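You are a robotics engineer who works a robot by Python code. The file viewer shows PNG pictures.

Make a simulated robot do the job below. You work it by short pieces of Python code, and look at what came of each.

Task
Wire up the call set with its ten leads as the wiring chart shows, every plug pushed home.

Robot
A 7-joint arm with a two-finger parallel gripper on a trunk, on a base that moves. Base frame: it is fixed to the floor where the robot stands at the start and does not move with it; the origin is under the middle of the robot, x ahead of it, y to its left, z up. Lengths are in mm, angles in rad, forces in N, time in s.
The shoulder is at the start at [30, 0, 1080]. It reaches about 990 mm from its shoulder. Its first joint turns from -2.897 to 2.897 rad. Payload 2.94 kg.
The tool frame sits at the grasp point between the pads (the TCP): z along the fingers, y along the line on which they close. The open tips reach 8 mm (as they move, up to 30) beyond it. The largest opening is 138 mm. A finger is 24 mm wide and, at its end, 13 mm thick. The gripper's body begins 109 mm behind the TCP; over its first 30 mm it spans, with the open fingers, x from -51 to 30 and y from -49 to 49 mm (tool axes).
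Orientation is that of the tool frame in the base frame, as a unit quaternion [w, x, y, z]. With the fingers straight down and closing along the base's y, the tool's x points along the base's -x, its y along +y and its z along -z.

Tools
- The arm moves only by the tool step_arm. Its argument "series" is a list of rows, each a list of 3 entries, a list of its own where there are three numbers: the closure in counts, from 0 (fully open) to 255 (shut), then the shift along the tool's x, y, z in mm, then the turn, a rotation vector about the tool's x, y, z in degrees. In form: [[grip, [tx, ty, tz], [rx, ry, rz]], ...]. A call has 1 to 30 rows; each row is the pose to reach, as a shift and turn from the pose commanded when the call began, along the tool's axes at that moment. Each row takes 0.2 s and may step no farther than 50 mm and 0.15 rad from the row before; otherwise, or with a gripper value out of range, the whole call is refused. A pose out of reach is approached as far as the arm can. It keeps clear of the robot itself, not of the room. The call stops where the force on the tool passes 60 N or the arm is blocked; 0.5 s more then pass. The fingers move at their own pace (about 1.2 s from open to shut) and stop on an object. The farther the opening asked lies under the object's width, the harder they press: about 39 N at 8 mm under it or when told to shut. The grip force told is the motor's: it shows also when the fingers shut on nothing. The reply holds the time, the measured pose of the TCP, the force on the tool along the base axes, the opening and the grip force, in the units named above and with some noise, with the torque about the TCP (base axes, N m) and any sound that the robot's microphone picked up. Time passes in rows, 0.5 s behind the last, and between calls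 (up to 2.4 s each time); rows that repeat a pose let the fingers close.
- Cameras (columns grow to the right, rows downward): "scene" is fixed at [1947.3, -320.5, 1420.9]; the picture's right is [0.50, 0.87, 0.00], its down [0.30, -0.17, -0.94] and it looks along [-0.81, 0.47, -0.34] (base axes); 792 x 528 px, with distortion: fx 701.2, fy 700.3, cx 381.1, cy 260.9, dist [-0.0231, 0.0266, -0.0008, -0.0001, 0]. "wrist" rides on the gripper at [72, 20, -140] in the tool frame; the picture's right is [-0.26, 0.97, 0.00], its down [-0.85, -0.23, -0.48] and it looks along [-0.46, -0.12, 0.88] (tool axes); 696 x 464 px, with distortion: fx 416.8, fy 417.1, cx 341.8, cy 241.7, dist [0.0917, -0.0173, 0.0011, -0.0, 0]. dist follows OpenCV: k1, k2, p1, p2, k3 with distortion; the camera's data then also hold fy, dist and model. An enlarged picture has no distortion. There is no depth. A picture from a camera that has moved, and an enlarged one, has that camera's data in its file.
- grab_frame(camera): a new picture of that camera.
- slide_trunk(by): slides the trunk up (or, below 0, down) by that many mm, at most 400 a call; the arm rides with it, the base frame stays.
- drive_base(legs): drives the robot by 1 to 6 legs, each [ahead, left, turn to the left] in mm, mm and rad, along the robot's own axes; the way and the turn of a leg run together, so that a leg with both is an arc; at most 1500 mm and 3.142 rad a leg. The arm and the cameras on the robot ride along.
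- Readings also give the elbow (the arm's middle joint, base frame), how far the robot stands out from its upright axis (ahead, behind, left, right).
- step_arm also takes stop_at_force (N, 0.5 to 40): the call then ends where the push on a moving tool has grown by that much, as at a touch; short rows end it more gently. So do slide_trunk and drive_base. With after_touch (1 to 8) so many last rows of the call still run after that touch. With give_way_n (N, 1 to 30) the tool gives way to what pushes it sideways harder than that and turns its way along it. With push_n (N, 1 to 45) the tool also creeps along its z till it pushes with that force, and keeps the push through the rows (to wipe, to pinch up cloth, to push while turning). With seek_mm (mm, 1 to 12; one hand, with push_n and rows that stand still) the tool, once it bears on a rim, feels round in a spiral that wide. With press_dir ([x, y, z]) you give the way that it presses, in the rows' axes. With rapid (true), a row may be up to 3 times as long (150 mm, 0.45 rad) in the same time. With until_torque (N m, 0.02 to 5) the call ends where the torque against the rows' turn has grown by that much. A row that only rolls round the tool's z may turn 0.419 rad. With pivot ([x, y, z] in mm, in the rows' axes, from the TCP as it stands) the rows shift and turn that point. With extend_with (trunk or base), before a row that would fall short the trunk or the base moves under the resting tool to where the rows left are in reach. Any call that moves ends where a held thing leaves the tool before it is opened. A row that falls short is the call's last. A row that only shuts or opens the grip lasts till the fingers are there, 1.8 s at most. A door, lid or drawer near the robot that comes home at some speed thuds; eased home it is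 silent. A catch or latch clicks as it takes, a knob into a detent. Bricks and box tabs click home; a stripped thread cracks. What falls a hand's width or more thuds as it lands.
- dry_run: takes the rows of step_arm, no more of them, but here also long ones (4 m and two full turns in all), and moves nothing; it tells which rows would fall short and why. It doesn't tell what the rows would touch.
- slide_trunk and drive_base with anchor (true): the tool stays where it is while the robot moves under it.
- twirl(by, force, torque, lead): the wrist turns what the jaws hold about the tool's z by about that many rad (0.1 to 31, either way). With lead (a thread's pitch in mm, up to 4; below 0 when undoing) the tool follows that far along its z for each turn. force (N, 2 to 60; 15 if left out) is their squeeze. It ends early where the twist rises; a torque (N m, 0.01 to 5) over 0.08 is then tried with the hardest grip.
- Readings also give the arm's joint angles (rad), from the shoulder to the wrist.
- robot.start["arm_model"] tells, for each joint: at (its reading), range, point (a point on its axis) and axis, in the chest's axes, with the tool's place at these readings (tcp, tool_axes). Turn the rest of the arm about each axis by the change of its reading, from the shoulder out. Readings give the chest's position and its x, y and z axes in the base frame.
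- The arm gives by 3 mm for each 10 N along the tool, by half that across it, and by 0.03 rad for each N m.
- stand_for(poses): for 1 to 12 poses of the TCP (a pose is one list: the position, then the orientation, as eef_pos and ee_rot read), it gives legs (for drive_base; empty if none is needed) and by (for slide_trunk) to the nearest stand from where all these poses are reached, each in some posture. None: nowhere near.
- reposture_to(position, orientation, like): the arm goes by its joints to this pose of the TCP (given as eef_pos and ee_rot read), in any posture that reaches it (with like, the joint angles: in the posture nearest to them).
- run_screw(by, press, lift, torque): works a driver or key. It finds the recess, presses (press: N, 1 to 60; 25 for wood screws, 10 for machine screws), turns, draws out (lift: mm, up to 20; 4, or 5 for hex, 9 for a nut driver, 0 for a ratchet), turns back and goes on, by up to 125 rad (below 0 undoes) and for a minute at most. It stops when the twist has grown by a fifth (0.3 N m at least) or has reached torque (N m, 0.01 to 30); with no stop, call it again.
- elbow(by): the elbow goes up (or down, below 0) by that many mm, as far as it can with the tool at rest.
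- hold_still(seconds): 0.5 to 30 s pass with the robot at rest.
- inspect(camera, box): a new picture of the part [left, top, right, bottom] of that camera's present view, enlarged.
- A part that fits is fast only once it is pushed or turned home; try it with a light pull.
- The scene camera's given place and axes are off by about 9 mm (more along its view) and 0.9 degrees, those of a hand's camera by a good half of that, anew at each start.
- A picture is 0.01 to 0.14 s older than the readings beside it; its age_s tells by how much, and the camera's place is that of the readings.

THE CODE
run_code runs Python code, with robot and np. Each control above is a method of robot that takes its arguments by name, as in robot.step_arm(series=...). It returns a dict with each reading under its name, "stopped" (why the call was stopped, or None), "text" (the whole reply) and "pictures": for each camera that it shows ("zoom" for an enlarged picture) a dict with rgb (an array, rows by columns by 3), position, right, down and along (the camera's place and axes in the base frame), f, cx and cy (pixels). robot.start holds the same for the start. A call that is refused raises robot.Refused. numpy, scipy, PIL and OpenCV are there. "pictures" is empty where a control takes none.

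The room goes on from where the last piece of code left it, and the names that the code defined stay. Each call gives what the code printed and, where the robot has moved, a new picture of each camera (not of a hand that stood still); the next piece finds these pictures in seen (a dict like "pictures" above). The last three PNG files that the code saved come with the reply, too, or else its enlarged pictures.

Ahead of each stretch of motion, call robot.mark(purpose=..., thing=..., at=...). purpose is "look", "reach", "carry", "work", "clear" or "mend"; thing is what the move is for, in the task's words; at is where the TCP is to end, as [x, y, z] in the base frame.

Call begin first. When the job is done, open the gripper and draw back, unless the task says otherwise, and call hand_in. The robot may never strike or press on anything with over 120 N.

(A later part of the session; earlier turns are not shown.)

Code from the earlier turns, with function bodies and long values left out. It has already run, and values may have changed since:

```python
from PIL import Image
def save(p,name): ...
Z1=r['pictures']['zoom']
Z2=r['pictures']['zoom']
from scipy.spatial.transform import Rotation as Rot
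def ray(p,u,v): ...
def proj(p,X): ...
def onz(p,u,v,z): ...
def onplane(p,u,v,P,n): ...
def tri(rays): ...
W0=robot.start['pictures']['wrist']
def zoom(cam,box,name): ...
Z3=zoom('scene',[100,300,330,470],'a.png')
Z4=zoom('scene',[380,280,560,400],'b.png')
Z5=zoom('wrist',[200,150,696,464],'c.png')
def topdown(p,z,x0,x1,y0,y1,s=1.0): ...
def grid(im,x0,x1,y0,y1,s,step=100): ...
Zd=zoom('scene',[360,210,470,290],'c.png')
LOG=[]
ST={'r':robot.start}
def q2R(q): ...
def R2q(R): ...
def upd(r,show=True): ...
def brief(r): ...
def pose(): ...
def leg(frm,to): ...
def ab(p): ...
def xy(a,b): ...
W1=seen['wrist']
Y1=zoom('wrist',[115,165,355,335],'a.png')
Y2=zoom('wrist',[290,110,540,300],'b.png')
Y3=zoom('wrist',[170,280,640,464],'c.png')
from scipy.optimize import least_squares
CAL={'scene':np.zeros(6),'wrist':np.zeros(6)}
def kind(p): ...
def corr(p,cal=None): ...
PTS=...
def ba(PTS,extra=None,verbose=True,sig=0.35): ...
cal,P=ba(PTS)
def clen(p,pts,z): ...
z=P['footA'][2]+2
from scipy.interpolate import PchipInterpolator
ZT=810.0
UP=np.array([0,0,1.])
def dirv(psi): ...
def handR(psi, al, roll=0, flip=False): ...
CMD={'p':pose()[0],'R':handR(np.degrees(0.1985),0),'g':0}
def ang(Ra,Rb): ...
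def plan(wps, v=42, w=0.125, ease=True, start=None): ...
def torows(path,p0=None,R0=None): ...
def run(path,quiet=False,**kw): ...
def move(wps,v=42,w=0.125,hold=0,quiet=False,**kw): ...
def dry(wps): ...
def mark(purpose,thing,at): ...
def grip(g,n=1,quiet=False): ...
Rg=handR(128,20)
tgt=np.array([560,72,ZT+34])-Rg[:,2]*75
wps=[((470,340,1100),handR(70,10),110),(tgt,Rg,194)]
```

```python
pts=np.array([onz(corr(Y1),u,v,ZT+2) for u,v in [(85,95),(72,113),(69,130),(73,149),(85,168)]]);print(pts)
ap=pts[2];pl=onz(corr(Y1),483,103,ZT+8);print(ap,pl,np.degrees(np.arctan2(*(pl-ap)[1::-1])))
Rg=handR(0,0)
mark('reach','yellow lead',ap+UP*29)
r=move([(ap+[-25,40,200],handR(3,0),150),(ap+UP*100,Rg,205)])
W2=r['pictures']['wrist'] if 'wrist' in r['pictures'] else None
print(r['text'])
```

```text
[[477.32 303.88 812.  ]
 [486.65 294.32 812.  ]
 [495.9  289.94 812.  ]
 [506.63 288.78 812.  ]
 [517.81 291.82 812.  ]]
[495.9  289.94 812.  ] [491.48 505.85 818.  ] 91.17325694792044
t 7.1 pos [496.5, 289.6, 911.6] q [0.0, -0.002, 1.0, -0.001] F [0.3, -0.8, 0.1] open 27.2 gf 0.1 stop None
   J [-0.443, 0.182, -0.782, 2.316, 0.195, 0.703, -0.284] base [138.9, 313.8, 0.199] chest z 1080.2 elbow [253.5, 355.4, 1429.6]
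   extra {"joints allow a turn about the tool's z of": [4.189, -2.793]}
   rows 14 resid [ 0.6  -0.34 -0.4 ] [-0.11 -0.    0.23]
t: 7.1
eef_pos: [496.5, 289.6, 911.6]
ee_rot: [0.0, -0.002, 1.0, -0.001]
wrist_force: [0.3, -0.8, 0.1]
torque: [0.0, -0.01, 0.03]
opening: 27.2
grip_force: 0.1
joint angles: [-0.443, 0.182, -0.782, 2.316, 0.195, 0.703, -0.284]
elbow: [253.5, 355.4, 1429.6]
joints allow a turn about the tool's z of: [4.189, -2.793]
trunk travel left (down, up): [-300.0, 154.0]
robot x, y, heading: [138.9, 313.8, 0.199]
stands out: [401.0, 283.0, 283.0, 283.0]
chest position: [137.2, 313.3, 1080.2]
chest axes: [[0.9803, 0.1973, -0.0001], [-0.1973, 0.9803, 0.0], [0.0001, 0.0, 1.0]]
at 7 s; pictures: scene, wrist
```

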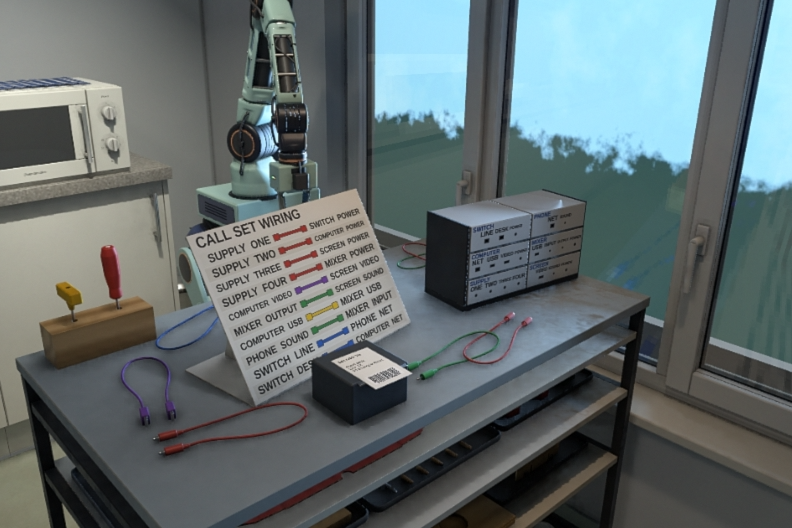

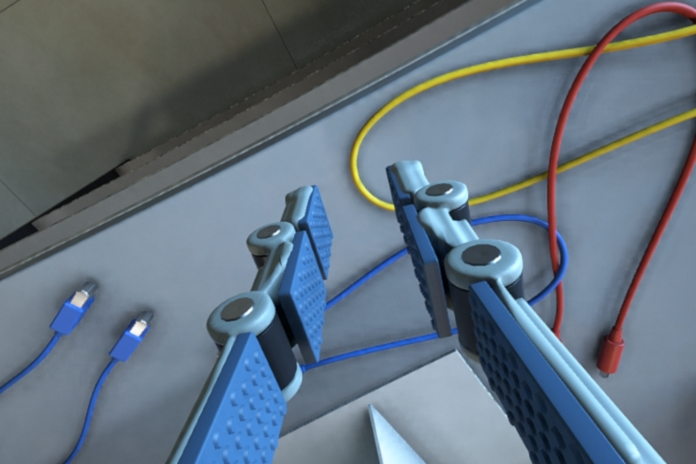

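```python
W2=seen['wrist']
def toolcam(p,r):
    P=np.array(r['eef_pos']);R=q2R(r['ee_rot'])
    return R.T@(p['position']-P), R.T@np.stack([p['right'],p['down'],p['along']],1)
np.set_printoptions(precision=4)
print(toolcam(W2,ST['r']),toolcam(W1,LOG[0]),toolcam(W0,robot.start),W2['position'],W2['right'])
np.set_printoptions(precision=2)
V1=zoom('wrist',[255,145,465,345],'a.png')
V2=zoom('wrist',[30,265,180,375],'b.png')
V3=zoom('wrist',[340,190,660,430],'c.png')
```

```text
(array([  73.0244,   18.9136, -139.3378]), array([[-0.2612, -0.8488, -0.4597],
       [ 0.9653, -0.2298, -0.124 ],
       [-0.0004, -0.476 ,  0.8793]])) (array([  72.1522,   19.6015, -138.7   ]), array([[-0.2624, -0.8492, -0.4584],
       [ 0.965 , -0.2306, -0.1251],
       [ 0.0006, -0.4752,  0.8799]])) (array([  72.8,   18. , -139.6]), array([[-0.2642, -0.8481, -0.4594],
       [ 0.9645, -0.2322, -0.1258],
       [ 0.    , -0.4763,  0.8793]])) [ 423.4  308.5 1050.9] [ 0.2573  0.9663 -0.0015]
at 7 s; pictures: a.png, b.png, c.png
```

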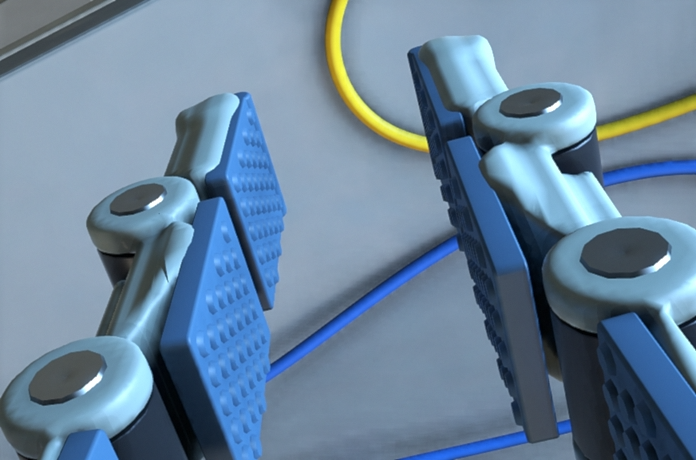

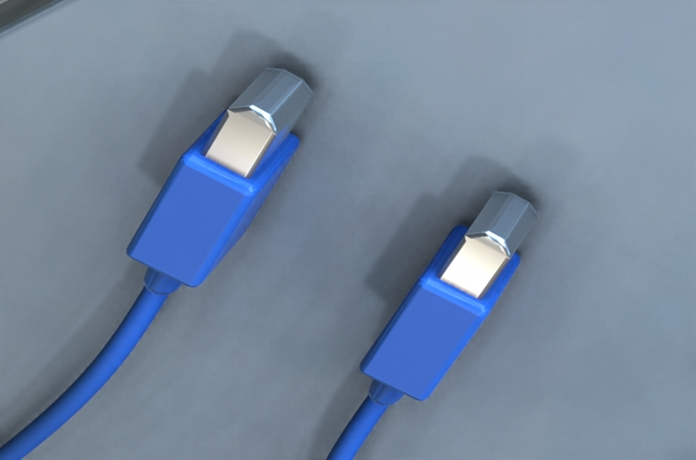

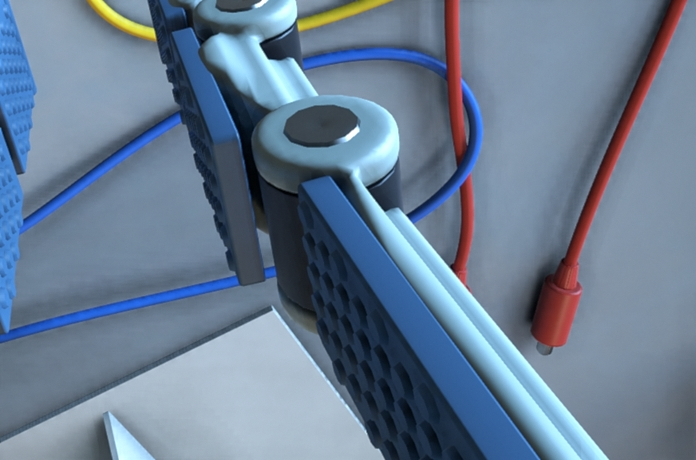

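```python
np.set_printoptions(precision=4)
for p in (W2,V1,V2,V3): print(p['position'],p['right'],p['along'])
np.set_printoptions(precision=2)
MOUNT_p=np.array([72.5,19.2,-139.5]);MOUNT_A=np.array([[-0.2626,-0.8487,-0.4592],[0.9649,-0.2309,-0.1250],[0.0,-0.4758,0.8795]])
def intool(p,cal=None):
    q=dict(p);q['position']=MOUNT_p.copy();q['right'],q['down'],q['along']=MOUNT_A.T
    return corr(q,cal)
zero={'scene':np.zeros(6),'wrist':np.zeros(6)}
for c in (zero,CAL):
    print('left distal',[onplane(intool(V1,c),u,v,[0,-13.6,0],[0,1,0]) for u,v in [(247,94),(285,212),(274,308),(218,180)]])
    print('left mid',[onplane(intool(V1,c),u,v,[0,-13.6,0],[0,1,0]) for u,v in [(222,198),(268,335),(190,345)]])
    print('open L',[onplane(intool(Y1,c),u,v,[0,-69,0],[0,1,0]) for u,v in [(160,210),(236,350),(48,348)]])
    print('open R',[onplane(intool(Za_ if False else Z5,c),u,v,[0,69,0],[0,1,0]) for u,v in [(522,92),(606,155)]])
    print('hubs',[onplane(intool(V1,c),u,v,[13,0,0],[1,0,0]) for u,v in [(138,199),(531,102),(67,376),(626,251)]])
im=Image.fromarray(W1['rgb']); 
a=im.crop((0,225,240,464)).resize((720,717),Image.LANCZOS);b=im.crop((536,110,696,349)).resize((480,717),Image.LANCZOS)
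c=Image.new('RGB',(1200,717));c.paste(a,(0,0));c.paste(b,(720,0));c.save('a.png')
```

```text
[ 423.4  308.5 1050.9] [ 0.2573  0.9663 -0.0015] [ 0.4602 -0.1239 -0.8791]
[ 423.4  308.5 1050.9] [ 0.2573  0.9663 -0.0015] [ 0.4602 -0.1239 -0.8791]
[ 423.4  308.5 1050.9] [ 0.2573  0.9663 -0.0015] [ 0.4602 -0.1239 -0.8791]
[ 423.4  308.5 1050.9] [ 0.2573  0.9663 -0.0015] [ 0.4602 -0.1239 -0.8791]
left distal [array([  2.17, -13.6 ,  61.5 ]), array([-28.59, -13.6 ,  61.87]), array([-24.3 , -13.6 ,  14.71]), array([  8.39, -13.6 ,   5.65])]
left mid [array([  5.76, -13.6 ,   4.  ]), array([-21.78, -13.6 ,   2.32]), array([  7.71, -13.6 , -40.37])]
open L [array([ 13.56, -69.  ,   7.67]), array([-12.83, -69.  ,   7.96]), array([ 14.26, -69.  , -28.16])]
open R [array([  5.56,  69.  , -24.07]), array([  7.81,  69.  , -53.91])]
hubs [array([ 13.  , -24.45,  -4.47]), array([13.  , 37.64, -4.65]), array([ 13.  , -25.95, -49.12]), array([ 13.  ,  38.76, -49.37])]
left distal [array([  6.67, -13.6 ,  53.57]), array([-22.75, -13.6 ,  54.41]), array([-20.01, -13.6 ,  11.12]), array([ 11.42, -13.6 ,   2.26])]
left mid [array([  8.84, -13.6 ,   0.76]), array([-17.92, -13.6 ,  -0.43]), array([  9.76, -13.6 , -41.02])]
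open L [array([ 15.08, -69.  ,   6.88]), array([-10.99, -69.  ,   7.4 ]), array([ 15.34, -69.  , -28.1 ])]
open R [array([  5.07,  69.  , -19.42]), array([  7.49,  69.  , -50.29])]
hubs [array([ 13.  , -26.12,  -1.21]), array([13.  , 36.78, -0.59]), array([ 13.  , -27.02, -46.88]), array([ 13.  ,  38.2 , -46.39])]
at 7 s; pictures: a.png
```

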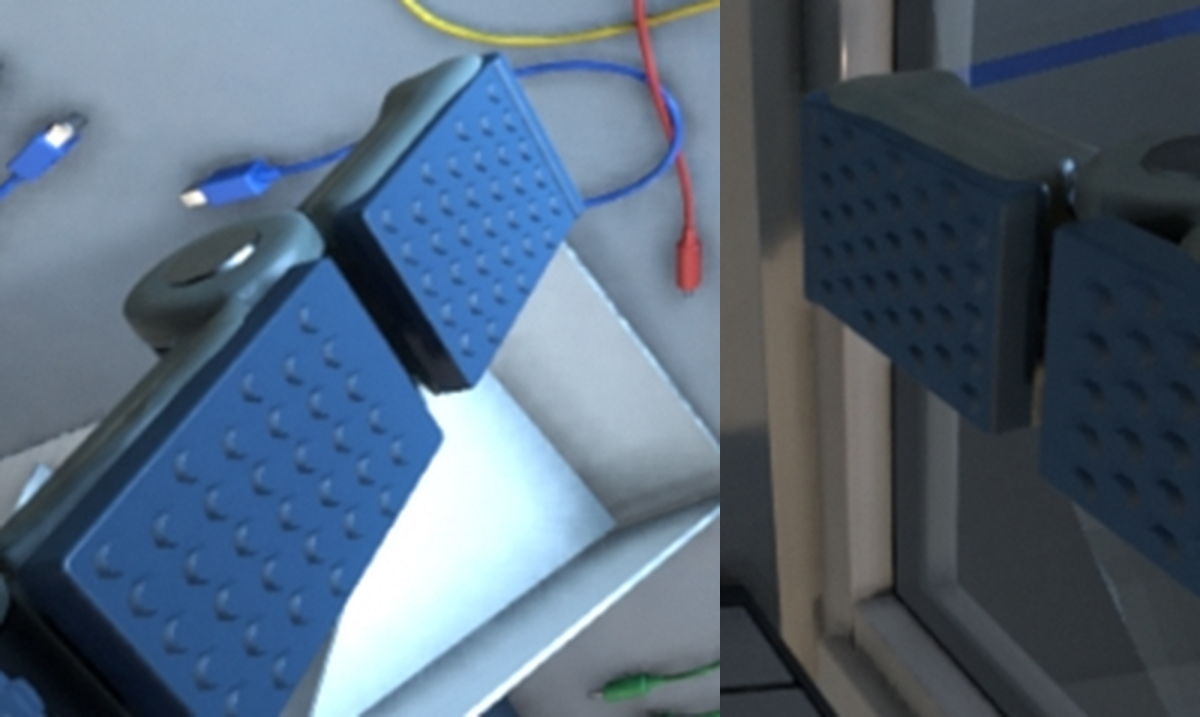

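```python
def Lc(X,Y): return (X/3-0.33,225+Y/3-0.33)
def Rc(X,Y): return (536+(X-720)/3-0.33,110+Y/3-0.33)
SYM=[(W1,Lc(498,56),Rc(806,97),69),(W1,Lc(582,208),Rc(806,297),69),(W1,Lc(362,212),Rc(1003,197),69),(W1,Lc(474,383),Rc(996,430),69),
     (W1,Lc(330,259),Rc(1058,232),69),(W1,Lc(443,437),Rc(1042,470),69),
     (V1,(247,94),(409,48),13.6),(V1,(138,199),(531,102),None),(V1,(67,376),(626,251),None),(V1,(222,198),(449,141),13.6)]
def symfit(cal):
    out=[];Xs=[]
    for p,a,b,h in SYM:
        q=intool(p,cal);o1,d1=ray(q,*a);o2,d2=ray(q,*b);M=np.array([1,-1,1])
        X,_=tri([(o1*M,d1*M),(o2,d2)])
        if h is not None:
            out.append((X[1]-h)/0.5)
        s=p['f']/416.8
        out+=list((proj(q,X*M)-a)/s/0.7)+list((proj(q,X)-b)/s/0.7);Xs.append(X)
    # the pads are centred on x=0
    out+=[(Xs[0][0]+Xs[1][0])/2/0.4,(Xs[2][0]+Xs[3][0])/2/0.4,(Xs[4][0]+Xs[5][0])/2/0.4,(Xs[0][2]-Xs[1][2])/0.4,(Xs[2][2]-Xs[3][2])/0.4,(Xs[0][2]-8)/0.7]
    return out,Xs
PTS['rc2']=[(Z5,483,268),(Y1,397,434),(V3,544,352)]
PTS['footB']=[(Z5,387,254),(V3,273,306)]
PTS['rib']=[(Z5,326,294),(V3,106,412)]
PTS['bA1']=[(Z5,154,217),(V2,254,108)]
PTS['bA2']=[(Z5,183,236),(V2,489,233)]
PTS['yx']=[(Y1,305,72),(W2,598,49)]
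cal,P=ba(PTS,extra=lambda P,c:symfit(c)[0])
o,Xs=symfit(cal);print(np.array(Xs),np.round(o,1))
```

```text
{'scene': array([ -5.08,   3.96, -10.23,  -0.1 ,   0.3 ,  -0.27]), 'wrist': array([-5.3 ,  1.72, 19.48,  0.52, -0.24, -0.23])} 
sd [3.76 4.69 4.36 0.18 0.14 0.23 0.23 0.5  0.93 0.08 0.08 0.04] cost 75.85549450609788
footA [811.91 -71.11 793.92] [[-0.0, -0.0], [0.0, -0.0]]
setRB [718.53 508.68 798.58] [[-0.0, -0.9], [-0.1, 1.0]]
setRT [719.33 508.82 988.2 ] [[0.1, -0.0], [-0.1, -0.0]]
setLT [693.82 870.73 988.23] [[0.3, -0.4], [-0.2, -0.2]]
chartFR [844.05 390.48 794.61] [[-0.1, 0.1], [0.3, -0.7], [-0.2, 0.8]]
rc1 [696.55 386.44 801.59] [[0.0, 0.6], [0.1, -0.6]]
rc2 [707.53 424.09 799.56] [[-0.1, 0.2], [-0.2, 0.6], [0.2, -0.9]]
gA [1046.85  275.68  795.64] [[-0.0, 0.0], [0.0, 0.0]]
seam [709.11 691.78 985.85] [[-0.4, 0.3], [0.3, 0.3]]
x1 [498.91 619.78 795.39] [[0.2, -0.0], [-0.2, -0.1]]
footB [672.67 326.49 785.05] [[-0.2, -0.1], [0.2, 0.1]]
rib [701.55 250.37 797.07] [[-0.2, -0.2], [0.2, 0.2]]
bA1 [543.32  95.47 803.87] [[0.0, -0.9], [-0.0, 0.7]]
bA2 [577.72 116.84 799.88] [[-0.0, -0.8], [0.0, 0.7]]
yx [479.61 416.03 800.93] [[0.2, 1.4], [-0.4, -0.9]]
[[ 12.37  67.55   7.78]
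 [ -9.96  66.89   7.15]
 [ 11.91  68.91 -22.7 ]
 [-13.06  71.31 -19.16]
 [ 10.92  69.51 -28.53]
 [-11.11  69.38 -28.91]
 [ 12.31  13.88  28.95]
 [ 12.89  27.02  -5.26]
 [ 12.66  28.07 -44.39]
 [ 10.55  15.66  -6.12]] [-2.9 -0.3 -0.8  0.1  0.9 -4.2 -0.  -0.   0.   0.  -0.2  0.   0.2 -0.  -0.2  4.6  0.   0.3 -0.1 -0.3  1.   0.1  0.3 -0.1 -0.4  0.8 -0.1 -0.9  0.3  1.   0.6
 -0.4 -1.3  0.3  1.3 -0.  -0.2  0.   0.2 -0.  -0.1  0.   0.2  4.1 -0.1 -0.6  0.1  0.6  3.  -1.4 -0.2  1.6 -8.9 -0.3]
at 7 s; pictures: none, as the robot has not moved
```

```python
from scipy.sparse import lil_matrix
POFF={}
def pkey(p): return tuple(np.round(p['position'],2))+tuple(np.round(p['along'],4))
def corr(p,cal=None,off=None):
    cal=cal or CAL
    c=cal[kind(p)]; A=np.stack([p['right'],p['down'],p['along']],1).astype(float)
    U,_,Vt=np.linalg.svd(A);A=U@Vt
    o=(POFF if off is None else off).get(pkey(p))
    if o is not None: c=c+o
    q=dict(p); q['position']=np.array(p['position'])+A@c[:3]
    q['right'],q['down'],q['along']=(A@Rot.from_rotvec(np.radians(c[3:])).as_matrix()).T
    return q
def ba(PTS,extra=None,verbose=True,sig=0.3):
    names=list(PTS); X0=[tri([ray(corr(p),u,v) for p,u,v in PTS[n]])[0] for n in names]
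    keys=list({pkey(p) for n in names for p,u,v in PTS[n] if kind(p)=='wrist'});nk=len(keys);b=12+6*nk
    pics={id(p):p for n in names for p,u,v in PTS[n]}
    def unpack(x): return {'scene':x[:6],'wrist':x[6:12]},dict(zip(keys,x[12:b].reshape(-1,6))),dict(zip(names,x[b:].reshape(-1,3)))
    def res(x):
        cal,off,P=unpack(x); out=[]; C={k:corr(p,cal,off) for k,p in pics.items()}
        for n in names:
            for p,u,v in PTS[n]:
                f0=701.2 if kind(p)=='scene' else 416.8
                out+=list((proj(C[id(p)],P[n])-[u,v])/(p['f']/f0)/sig)
        out+=list(x[:6]/[6,6,18,.55,.55,.55])+list(x[6:12]/[4,4,12,.35,.35,.35])+list((x[12:b].reshape(-1,6)/[.6,.6,.6,.08,.08,.08]).ravel())
        if extra: out+=list(extra(P,cal))
        return np.array(out)
    s=least_squares(res,np.concatenate([CAL['scene'],CAL['wrist'],np.zeros(6*nk),np.ravel(X0)]),loss='soft_l1',f_scale=2,max_nfev=40)
    cal,off,P=unpack(s.x)
    if verbose:
        sd=np.sqrt(np.diag(np.linalg.inv(s.jac.T@s.jac)))
        print(cal,'\nsd',sd[:12],'cost',s.cost);print(np.array(list(off.values())))
        for n in names: print(n,P[n],[np.round((proj(corr(p,cal,off),P[n])-[u,v])/(p['f']/(701.2 if kind(p)=='scene' else 416.8)),1).tolist() for p,u,v in PTS[n]])
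    return cal,off,P
def symx(P,c):
    o=symfit(c)[0]; o[-2]=0; return o
SYM[3]=(W1,Lc(474,383),Rc(996,430),None);SYM[9]=SYM[9][:3]+(None,)
cal,off,P=ba(PTS,extra=symx)
o,Xs=symfit(cal);print(np.array(Xs))
```

```text
{'scene': array([ -4.26,   3.94, -15.12,  -0.07,   0.35,  -0.65]), 'wrist': array([-6.4 ,  2.13, 17.84,  0.46,  0.14, -0.2 ])} 
sd [3.88 5.17 6.59 0.2  0.14 0.22 0.29 0.58 0.9  0.16 0.1  0.04] cost 38.32592687396897
[[ 0.59  0.01 -0.08  0.01  0.04 -0.21]
 [-0.22  0.27 -0.13 -0.1  -0.07  0.01]
 [-0.32 -0.32  0.15  0.09 -0.07  0.05]]
footA [814.25 -69.84 792.  ] [[-0.0, -0.0], [0.0, -0.0]]
setRB [718.67 511.14 801.75] [[-0.0, -0.5], [-0.1, 0.5]]
setRT [720.97 509.96 990.44] [[0.1, -0.0], [-0.1, -0.0]]
setLT [694.74 872.49 992.37] [[0.2, -0.3], [-0.1, -0.1]]
chartFR [846.09 393.   795.89] [[-0.1, 0.0], [0.0, -0.3], [0.0, 0.3]]
rc1 [697.39 388.8  803.8 ] [[0.0, 1.2], [0.1, -1.0]]
rc2 [707.84 426.69 802.02] [[-0.0, 0.5], [-0.1, 0.0], [0.0, -0.2]]
gA [1050.35  277.78  797.13] [[0.0, -0.0], [-0.0, -0.0]]
seam [710.22 693.03 988.92] [[-0.5, 0.3], [0.2, 0.1]]
x1 [500.58 621.75 797.27] [[0.2, -0.0], [-0.1, -0.0]]
footB [668.85 328.32 791.09] [[-0.2, -0.1], [0.1, 0.0]]
rib [700.29 252.95 800.24] [[0.0, 0.0], [-0.0, -0.0]]
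bA1 [544.02  97.31 805.05] [[0.0, -0.2], [-0.0, 0.1]]
bA2 [578.22 118.86 801.24] [[-0.0, -0.2], [0.0, 0.1]]
yx [479.47 417.79 802.2 ] [[0.0, 0.0], [-0.0, -0.0]]
[[ 11.96  68.48   7.95]
 [-11.    68.1    7.79]
 [ 12.14  69.1  -24.09]
 [-13.39  71.95 -19.95]
 [ 11.24  69.59 -30.08]
 [-11.01  69.63 -30.29]
 [ 12.23  13.97  28.27]
 [ 13.74  26.75  -8.09]
 [ 14.59  27.23 -48.38]
 [ 11.54  15.47  -9.2 ]]
at 7 s; pictures: none, as the robot has not moved
```

```python
CAL.update(cal);POFF.update(off);ZT=794.
pts=np.array([onz(corr(W2),u,v,ZT+2.5) for u,v in [(385,110),(366,130),(356,150),(354,168),(360,187),(375,201)]]);print(pts)
print(np.array([onz(corr(Y1),u,v,ZT+2) for u,v in [(85,95),(72,113),(69,130),(73,149),(85,168)]]))
i=pts[:,1].argmin();ap=pts[i].copy();ap[1]+=1
mark('reach','yellow lead',[ap[0],ap[1],ZT+30])
r=move([([ap[0],ap[1],ZT+70],),([ap[0],ap[1],ZT+44],)],v=25,quiet=True)
r=move([([ap[0],ap[1],ZT+22],)],v=3,stop_at_force=3)
print(r['text'])
```

```text
[[481.23 311.66 796.5 ]
 [489.16 299.1  796.5 ]
 [498.83 290.96 796.5 ]
 [509.   287.29 796.5 ]
 [521.49 288.02 796.5 ]
 [532.71 294.9  796.5 ]]
[[486.94 302.08 796.  ]
 [496.25 292.59 796.  ]
 [505.47 288.25 796.  ]
 [516.2  287.13 796.  ]
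 [527.37 290.18 796.  ]]
t 10.4 pos [509.4, 286.7, 829.2] q [0.001, -0.002, 1.0, -0.001] F [0.2, -0.1, 0.4] open 27.2 gf 0.0 stop stopped in row 6: the force on the tool changed by as much as was asked; the commanded pose now lies on the row's line, as far along as the tool got
   J [-0.25, 0.442, -0.6, 2.325, 0.525, 0.499, -0.578] base [139.0, 313.8, 0.199] chest z 1079.6 elbow [335.7, 380.3, 1395.1]
   extra {"joints allow a turn about the tool's z of": [4.189, -4.014], 'stopped in row 6': "the force on the tool changed by as much as was asked; the commanded pose now lies on the row's line, as far along as the tool got"}
   rows 10 resid [ 0.4  -1.59 13.2 ] [-0.11 -0.11  0.23]
['t: 10.4'] ["joints allow a turn about the tool's z of: [4.189, -4.014]"]
t: 10.4
eef_pos: [509.4, 286.7, 829.2]
ee_rot: [0.001, -0.002, 1.0, -0.001]
wrist_force: [0.2, -0.1, 0.4]
torque: [0.02, -0.02, -0.02]
opening: 27.2
grip_force: 0.0
joint angles: [-0.25, 0.442, -0.6, 2.325, 0.525, 0.499, -0.578]
elbow: [335.7, 380.3, 1395.1]
joints allow a turn about the tool's z of: [4.189, -4.014]
trunk travel left (down, up): [-301.0, 153.0]
robot x, y, heading: [139.0, 313.8, 0.199]
stands out: [413.0, 283.0, 283.0, 283.0]
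chest position: [136.9, 312.3, 1079.6]
chest axes: [[0.9803, 0.1973, 0.0], [-0.1973, 0.9803, 0.0], [0.0, 0.0, 1.0]]
stopped in row 6: the force on the tool changed by as much as was asked; the commanded pose now lies on the row's line, as far along as the tool got
at 10 s; pictures: scene, wrist
```

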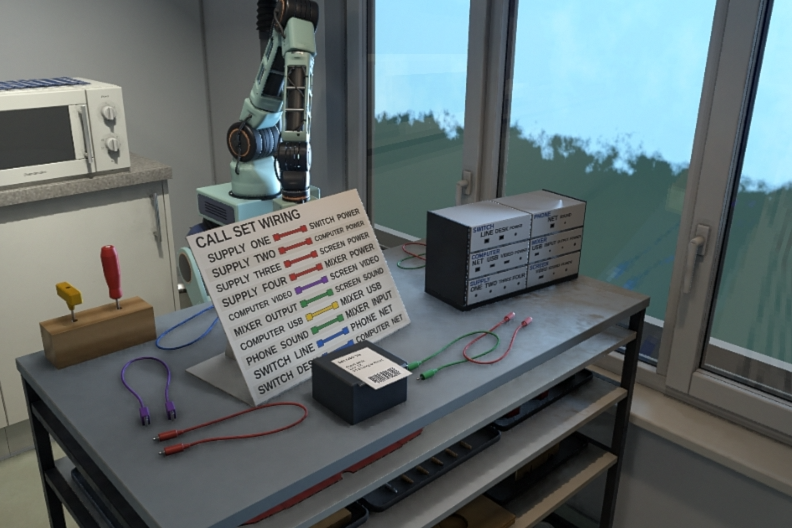

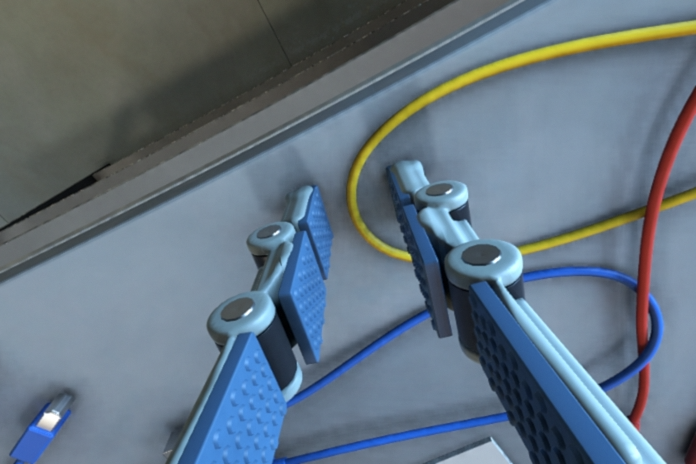

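```python
W3=seen['wrist']
V4=zoom('wrist',[270,130,450,280],'a.png')
V5=zoom('wrist',[0,364,150,464],'b.png')
print(tri([ray(corr(V3),273,306),ray(corr(W3),492,437),ray(corr(Z5),387,254)]))
for z in (796,799,802,805): print(z,onz(corr(W3),352,195,z),onz(corr(W2),354,168,z))
```

```text
(array([660.72, 326.49, 800.14]), [0.9025309927177065, 1.39943060438527, 0.7025507999535472])
796 [506.9  285.76 796.  ] [509.16 287.27 796.  ]
799 [505.72 285.98 799.  ] [508.2  287.43 799.  ]
802 [504.54 286.21 802.  ] [507.23 287.59 802.  ]
805 [503.35 286.44 805.  ] [506.27 287.75 805.  ]
at 10 s; pictures: a.png, b.png
```

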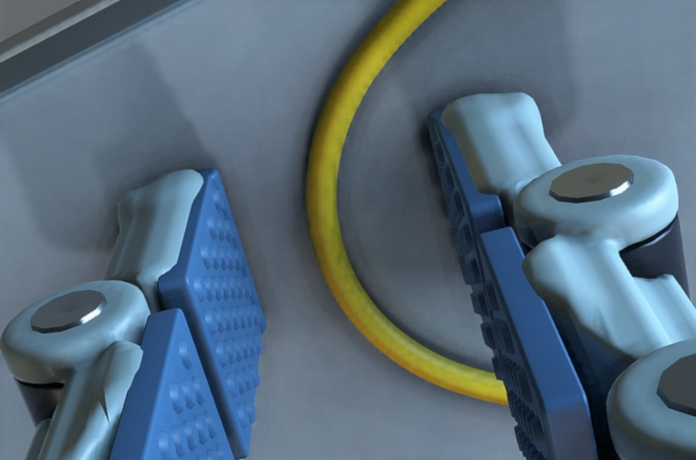

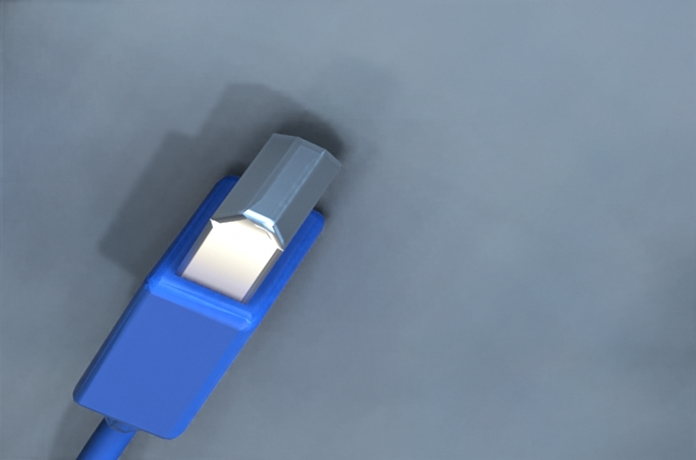

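```python
ZT=800.
mark('carry','yellow lead',[770,600,1030])
p=CMD['p']+[0,0,1.3]
r=run([(p,CMD['R'],230),(p,CMD['R'],255),(p,CMD['R'],255)])
def trunk(by,**kw):
    z0=ST['r']['chest position'][2]
    r=robot.slide_trunk(by=by,**kw);upd(r)
    if not kw.get('anchor'): CMD['p']=CMD['p']+UP*(r['chest position'][2]-z0)
    return r
r=trunk(148)
```

```text
t 11.3 pos [509.1, 287.5, 831.4] q [0.001, -0.002, 1.0, -0.001] F [-0.4, -0.5, -0.8] open 0.0 gf 28.0 stop None
   J [-0.253, 0.436, -0.604, 2.327, 0.52, 0.503, -0.576] base [139.0, 313.8, 0.199] chest z 1079.7 elbow [337.0, 382.2, 1396.8]
   extra {'mean force': [0.2, 0.44, -0.46], "joints allow a turn about the tool's z of": [4.189, -4.014]}
   rows 3 resid [-0.3  0.8  0.9] [-0.11 -0.11  0.23]
t 13.6 pos [509.5, 287.5, 978.6] q [0.001, -0.002, 1.0, -0.001] F [0.5, -0.4, 0.2] open 0.0 gf 28.5 stop None
   J [-0.251, 0.442, -0.604, 2.327, 0.527, 0.501, -0.583] base [139.0, 313.8, 0.199] chest z 1228.9 elbow [334.4, 377.7, 1544.6]
at 14 s; pictures: scene, wrist
```

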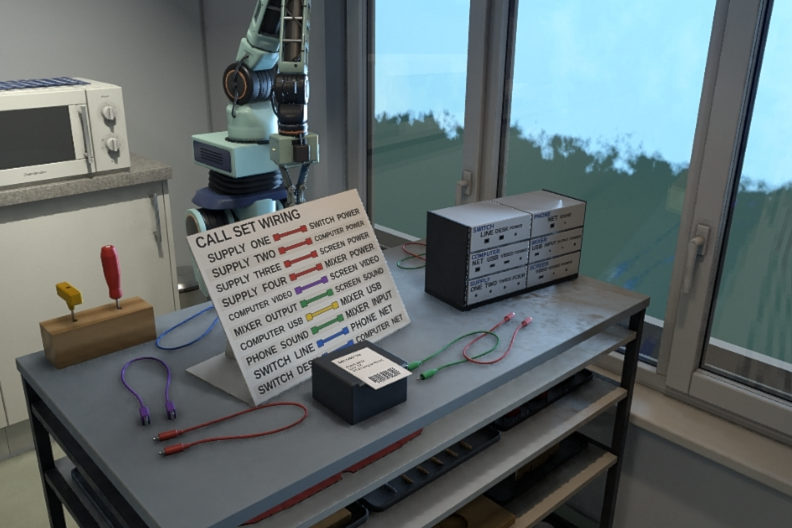

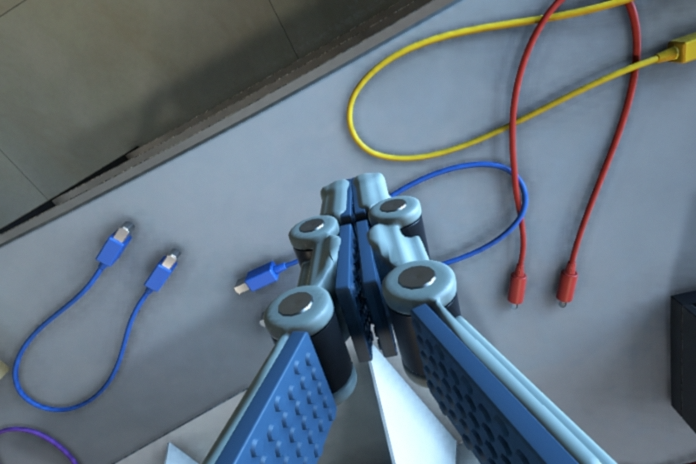

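```python
W4=seen['wrist']
pts=np.array([onz(corr(W4),u,v,ZT+2) for u,v in [(372,72),(357,92),(350,112),(354,135),(372,151)]]);print(pts)
ap=np.array([508.,287.,0])
mark('mend','yellow lead',[ap[0],ap[1],829])
r=move([([ap[0],ap[1],ZT+90],None,218),([ap[0],ap[1],ZT+34],None,218)],v=35,quiet=True)
r=move([([ap[0],ap[1],ZT+28.3],)],v=3,hold=1)
r=run([(CMD['p'],CMD['R'],255)])
```

```text
[[481.   309.07 802.  ]
 [490.48 296.55 802.  ]
 [501.89 288.79 802.  ]
 [517.93 287.71 802.  ]
 [532.48 297.64 802.  ]]
t 16.5 pos [507.8, 288.1, 828.6] q [0.0, 0.002, 1.0, -0.001] F [-0.4, -0.8, 4.8] open 19.2 gf 0.0 stop None
   J [0.206, 0.829, -0.087, 2.257, 0.822, 0.086, -0.883] base [138.9, 313.8, 0.199] chest z 1229.0 elbow [455.0, 315.1, 1447.0]
   extra {"joints allow a turn about the tool's z of": [4.363, -4.189]}
   rows 5 resid [-0.2  1.1  0.3] [-0.11 -0.   -0.23]
t 17.7 pos [507.7, 287.4, 827.8] q [0.0, 0.001, 1.0, 0.0] F [-1.0, -1.7, 4.0] open 2.7 gf 38.8 stop None
   J [0.211, 0.831, -0.082, 2.255, 0.822, 0.082, -0.885] base [139.0, 313.8, 0.199] chest z 1228.9 elbow [456.0, 311.9, 1446.9]
   extra {'mean force': [-0.18, -0.01, 3.58], "joints allow a turn about the tool's z of": [4.363, -4.189]}
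   rows 1 resid [-0.3  0.4 -0.5] [ 0.    0.   -0.11]
at 18 s; pictures: scene, wrist
```

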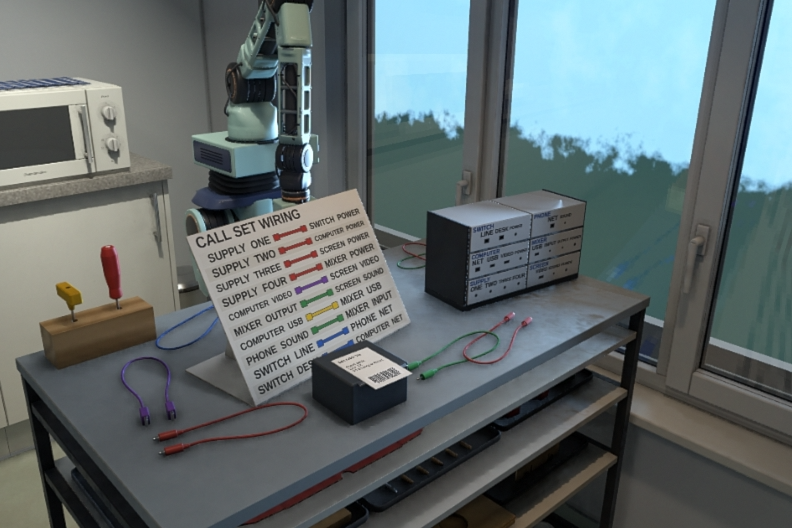

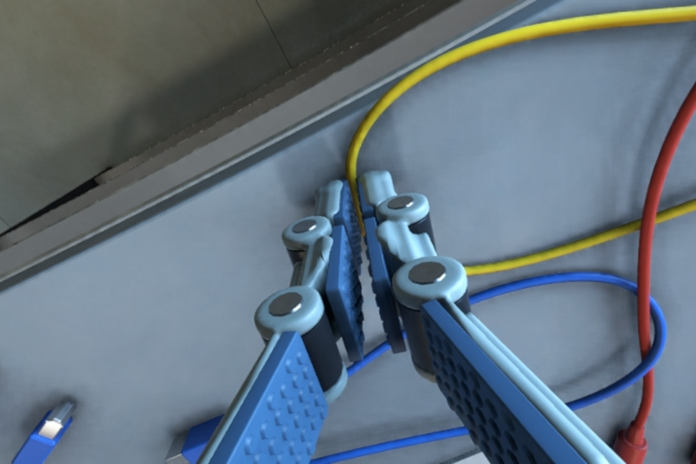

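```python
mark('carry','yellow lead',[545,440,1110])
r=move([([512,300,900],),([545,440,1110],)],v=30)
```

```text
t 21.2 pos [545.0, 441.0, 1110.0] q [0.0, 0.002, 1.0, 0.0] F [-0.2, -0.6, -1.8] open 2.7 gf 39.2 stop None
   J [-0.813, 0.265, -0.792, 2.054, 0.237, 0.913, 0.093] base [139.0, 313.8, 0.199] chest z 1227.6 elbow [249.0, 408.8, 1571.4]
   extra {"joints allow a turn about the tool's z of": [3.665, -3.316]}
   rows 14 resid [ 0.  1. -0.] [ 0.    0.   -0.23]
at 22 s; pictures: scene, wrist
```

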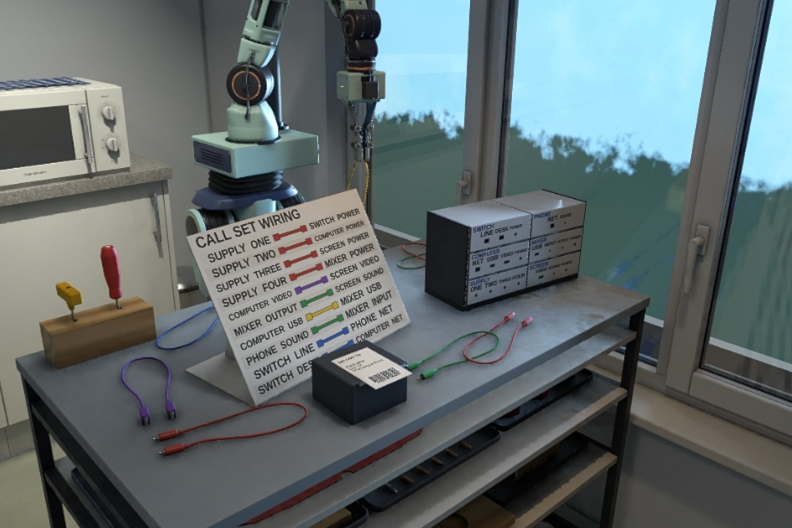

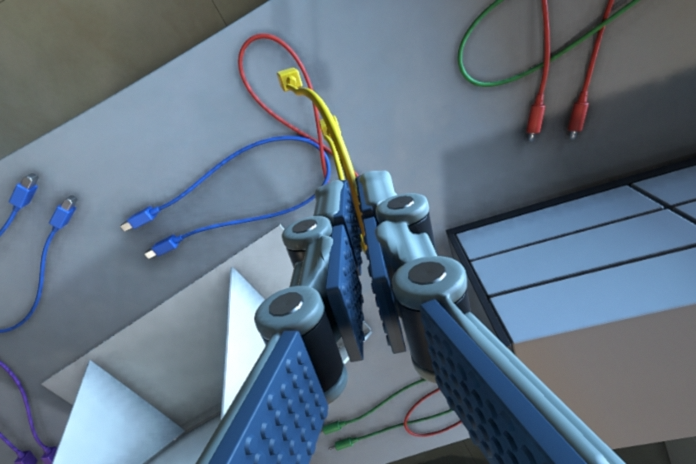

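```python
W5=seen['wrist']
for uv in [(290,80),(330,128)]: print(onz(corr(W5),*uv,855))
def lean(R,az,al):
    # lean the hand so that its fingers point toward azimuth az by al degrees
    return Rot.from_rotvec(np.cross(-UP,dirv(az))*np.radians(al)).as_matrix()@R
R1=lean(handR(4,0),48,38)
mark('carry','yellow lead',[775,595,1025])
wps=[([590,540,1290],lean(handR(2,0),48,15)),([757,825,1305],R1)]
r=move(wps,v=35)
Z=zoom('scene',[440,60,640,230],'a.png')
```

```text
[513.05 395.63 855.  ]
[559.8  417.35 855.  ]
t 26.2 pos [756.3, 826.1, 1303.3] q [0.224, -0.031, 0.946, 0.233] F [-0.3, -0.1, -0.1] open 2.7 gf 38.9 stop None
   J [-0.724, 0.778, -0.6, 0.817, 0.651, 1.018, 0.37] base [139.0, 313.8, 0.199] chest z 1228.5 elbow [346.7, 525.3, 1467.2]
   extra {"joints allow a turn about the tool's z of": [2.793, -3.665]}
   rows 18 resid [-0.7  1.1 -1.7] [-0.11  0.31 -0.19]
at 27 s; pictures: scene, wrist, a.png
```

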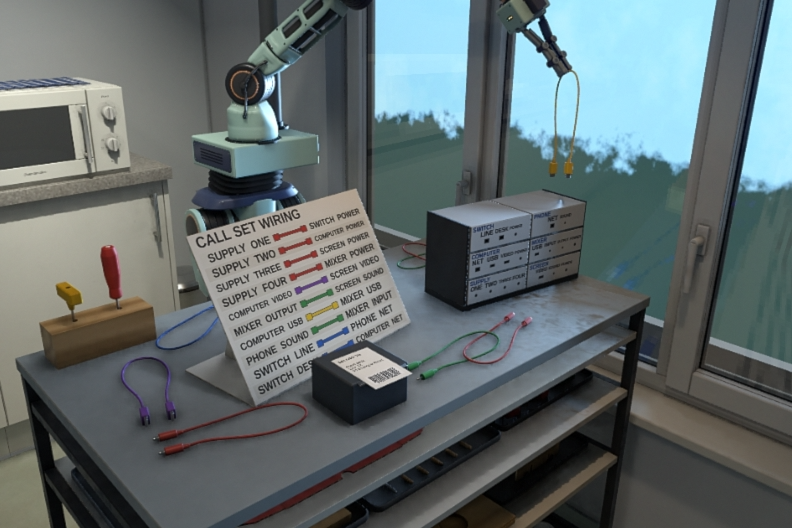

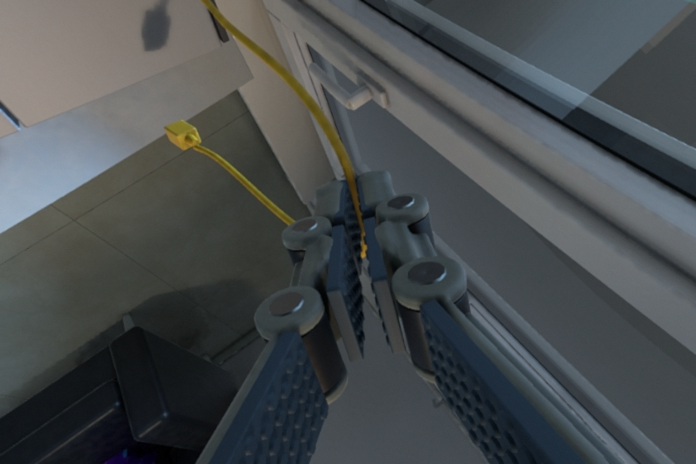

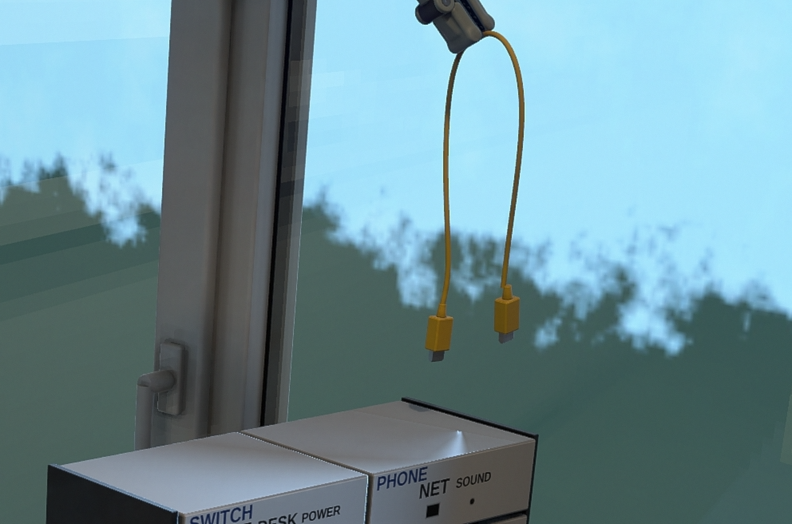

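```python
W6=seen['wrist'];Zs6=Z
print(tri([ray(corr(W6),180,135),ray(corr(Z),507,315)]))
for y in (840,860,880): print(onplane(corr(Z),438,335,[0,y,0],[0,1,0]))
for uv in [(135,328),(235,378),(0,418),(128,315),(300,215),(235,90),(215,360)]:
    print(uv,[ (onz(corr(W6),*uv,z)[:2].round(),ab(onz(corr(W6),*uv,z)).round()) for z in (0,300,500)])
print('corner',onz(corr(W6),253,77,800),ab(onz(corr(W6),253,77,800)),ab(onz(corr(W6),0,230,800)))
V6=zoom('wrist',[0,200,396,464],'a.png')
im=np.clip(V6['rgb'].astype(float)*2.2,0,255).astype(np.uint8);Image.fromarray(im).save('a.png')
```

```text
(array([ 845.05,  809.63, 1091.54]), [10.24262132915351, 10.242621329153707])
[ 760.    840.   1060.56]
[ 739.55  860.   1054.38]
[ 719.09  880.   1048.21]
(135, 328) [(array([2437.,  318.]), array([1928., -173.])), (array([2047.,  419.]), array([1566.,    3.])), (array([1787.,  486.]), array([1325.,  121.]))]
(235, 378) [(array([3452.,  536.]), array([2967., -162.])), (array([2841.,  589.]), array([2379.,   12.])), (array([2434.,  625.]), array([1987.,  128.]))]
(0, 418) [(array([2568., -323.]), array([1929., -828.])), (array([2149.,  -83.]), array([1567., -509.])), (array([1871.,   77.]), array([1326., -297.]))]
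(128, 315) [(array([2326.,  337.]), array([1823., -133.])), (array([1960.,  434.]), array([1484.,   35.])), (array([1716.,  498.]), array([1258.,  147.]))]
(300, 215) [(array([2233., 1251.]), array([1914.,  782.])), (array([1887., 1149.]), array([1555.,  750.])), (array([1657., 1081.]), array([1316.,  729.]))]
(235, 90) [(array([1476., 1120.]), array([1146.,  804.])), (array([1295., 1046.]), array([954., 767.])), (array([1175.,  997.]), array([827., 743.]))]
(215, 360) [(array([3096.,  506.]), array([2612., -120.])), (array([2563.,  566.]), array([2101.,   44.])), (array([2208.,  606.]), array([1761.,  154.]))]
corner [985.   955.53 800.  ] [632.45 740.4 ] [635.14 336.43]
at 30 s; pictures: a.png
```

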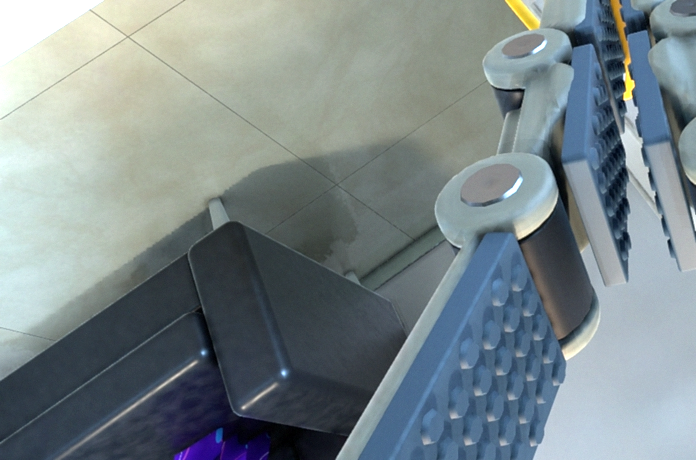

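```python
Zs=zoom('scene',[490,120,620,220],'a.png')
Ww=robot.grab_frame(camera='wrist')['pictures']['wrist'];save(Ww,'b.png')
```

```text
at 30 s; pictures: a.png, b.png
```

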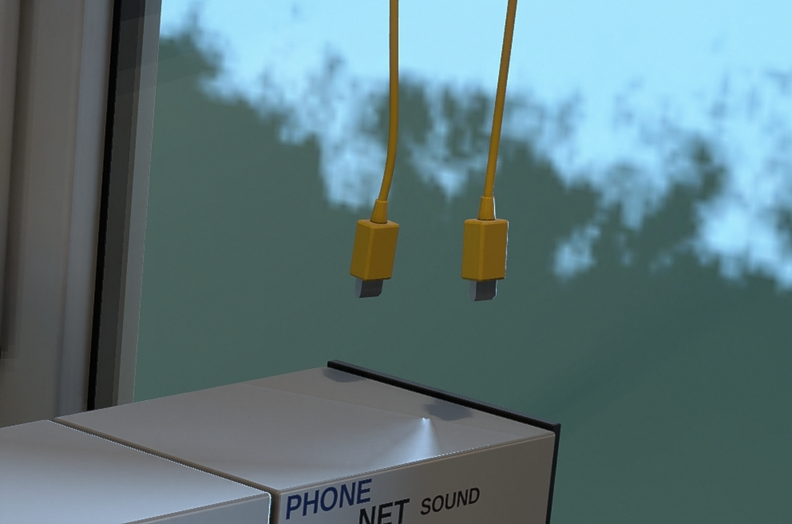

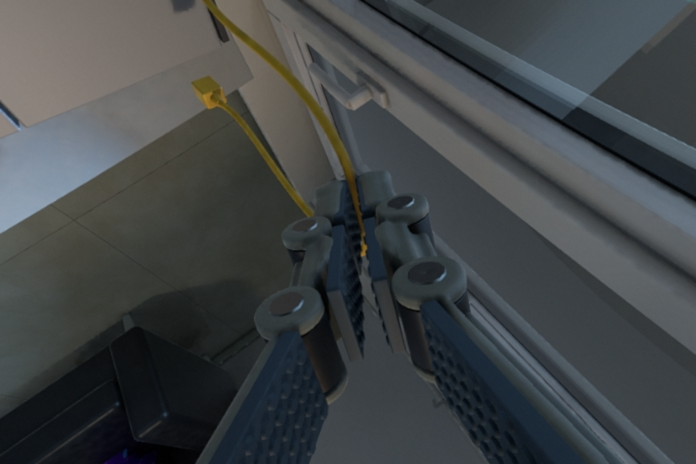

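```python
print(tri([ray(corr(Ww),207,92),ray(corr(Zs),485,250)]))
print('top corners',onz(corr(Zs),329,362,996),onz(corr(Zs),559,426,996))
r=robot.hold_still(seconds=3);upd(r)
Zs=zoom('scene',[490,120,620,220],'a.png')
```

```text
(array([ 821.82,  835.15, 1075.6 ]), [0.27549577669914627, 0.27549577669939607])
top corners [705.61 861.08 996.  ] [840.13 873.84 996.  ]
t 33.0 pos [756.0, 825.8, 1303.6] q [0.224, -0.03, 0.946, 0.233] F [0.0, -0.8, -0.4] open 2.7 gf 39.2 stop None
   J [-0.726, 0.777, -0.6, 0.82, 0.651, 1.018, 0.37] base [139.0, 313.8, 0.199] chest z 1228.5 elbow [347.5, 524.8, 1467.5]
   extra {'mean force': [0.1, 0.07, -0.46]}
at 33 s; pictures: scene, wrist, a.png
```

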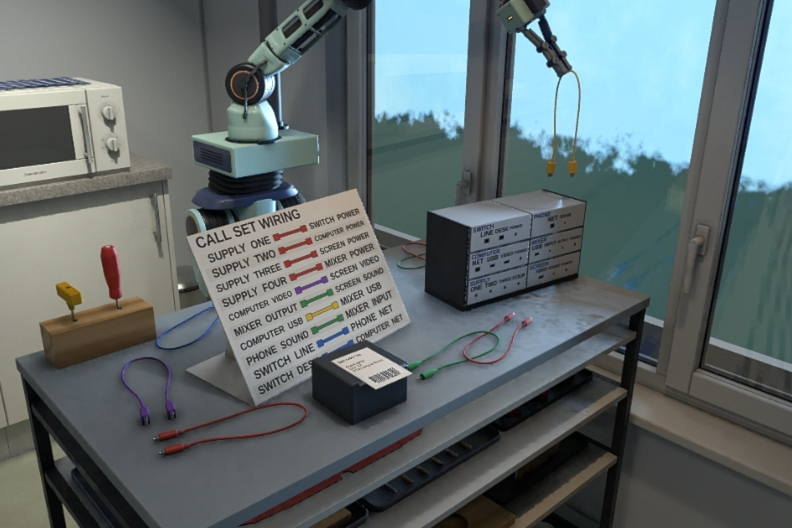

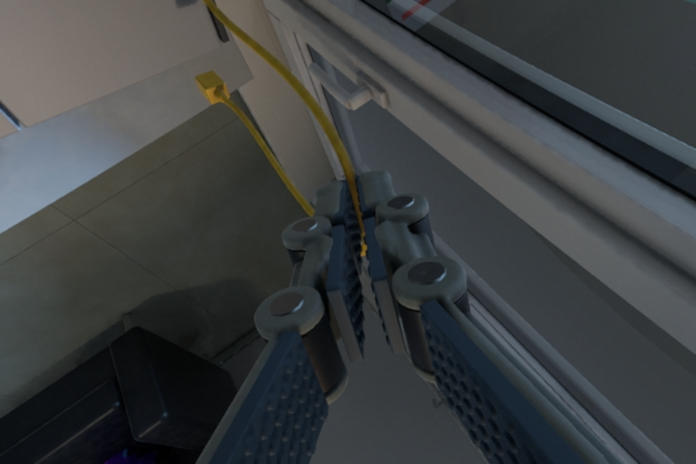

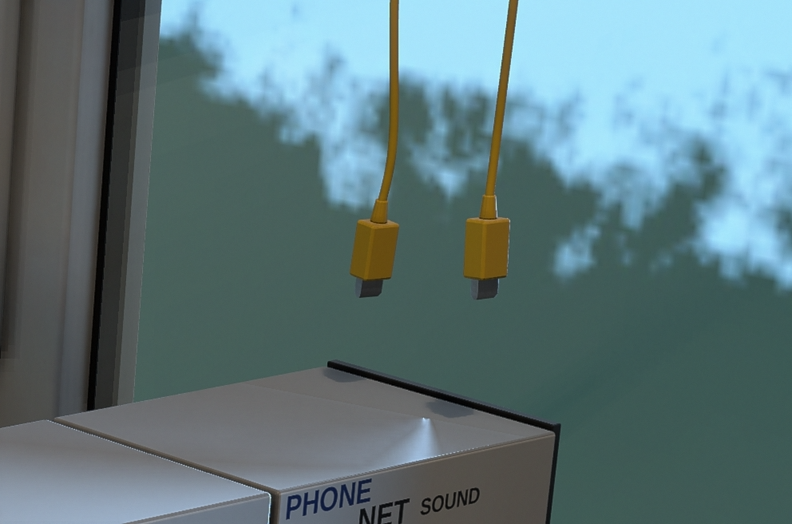

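```python
TIP=29.4
def atF(F,R,g=None): return (np.array(F,float)-R[:,2]*TIP,R,g)
R0=handR(4,0)
wps=[atF((743,832,1250),lean(R0,48,36)),atF((750,775,1203),lean(R0,48,28)),atF((765,695,1130),lean(R0,48,15)),atF((778,618,1045),lean(R0,48,4)),atF((781,592,1003),R0)]
r=move(wps,v=22)
Zs=zoom('scene',[420,130,620,260],'a.png')
```

```text
t 37.3 pos [781.5, 592.0, 1030.7] q [0.001, -0.036, 0.999, 0.001] F [0.2, -0.5, -0.4] open 2.4 gf 38.5 stop None
   J [-0.452, 1.108, -0.604, 0.841, 0.553, 1.312, 0.127] base [139.0, 313.8, 0.199] chest z 1227.6 elbow [443.6, 507.8, 1361.9]
   extra {"joints allow a turn about the tool's z of": [2.967, -3.491]}
   rows 20 resid [ 0.5 -0.  -1.7] [ 0.12 -0.11  0.13]
at 37 s; pictures: scene, wrist, a.png
```

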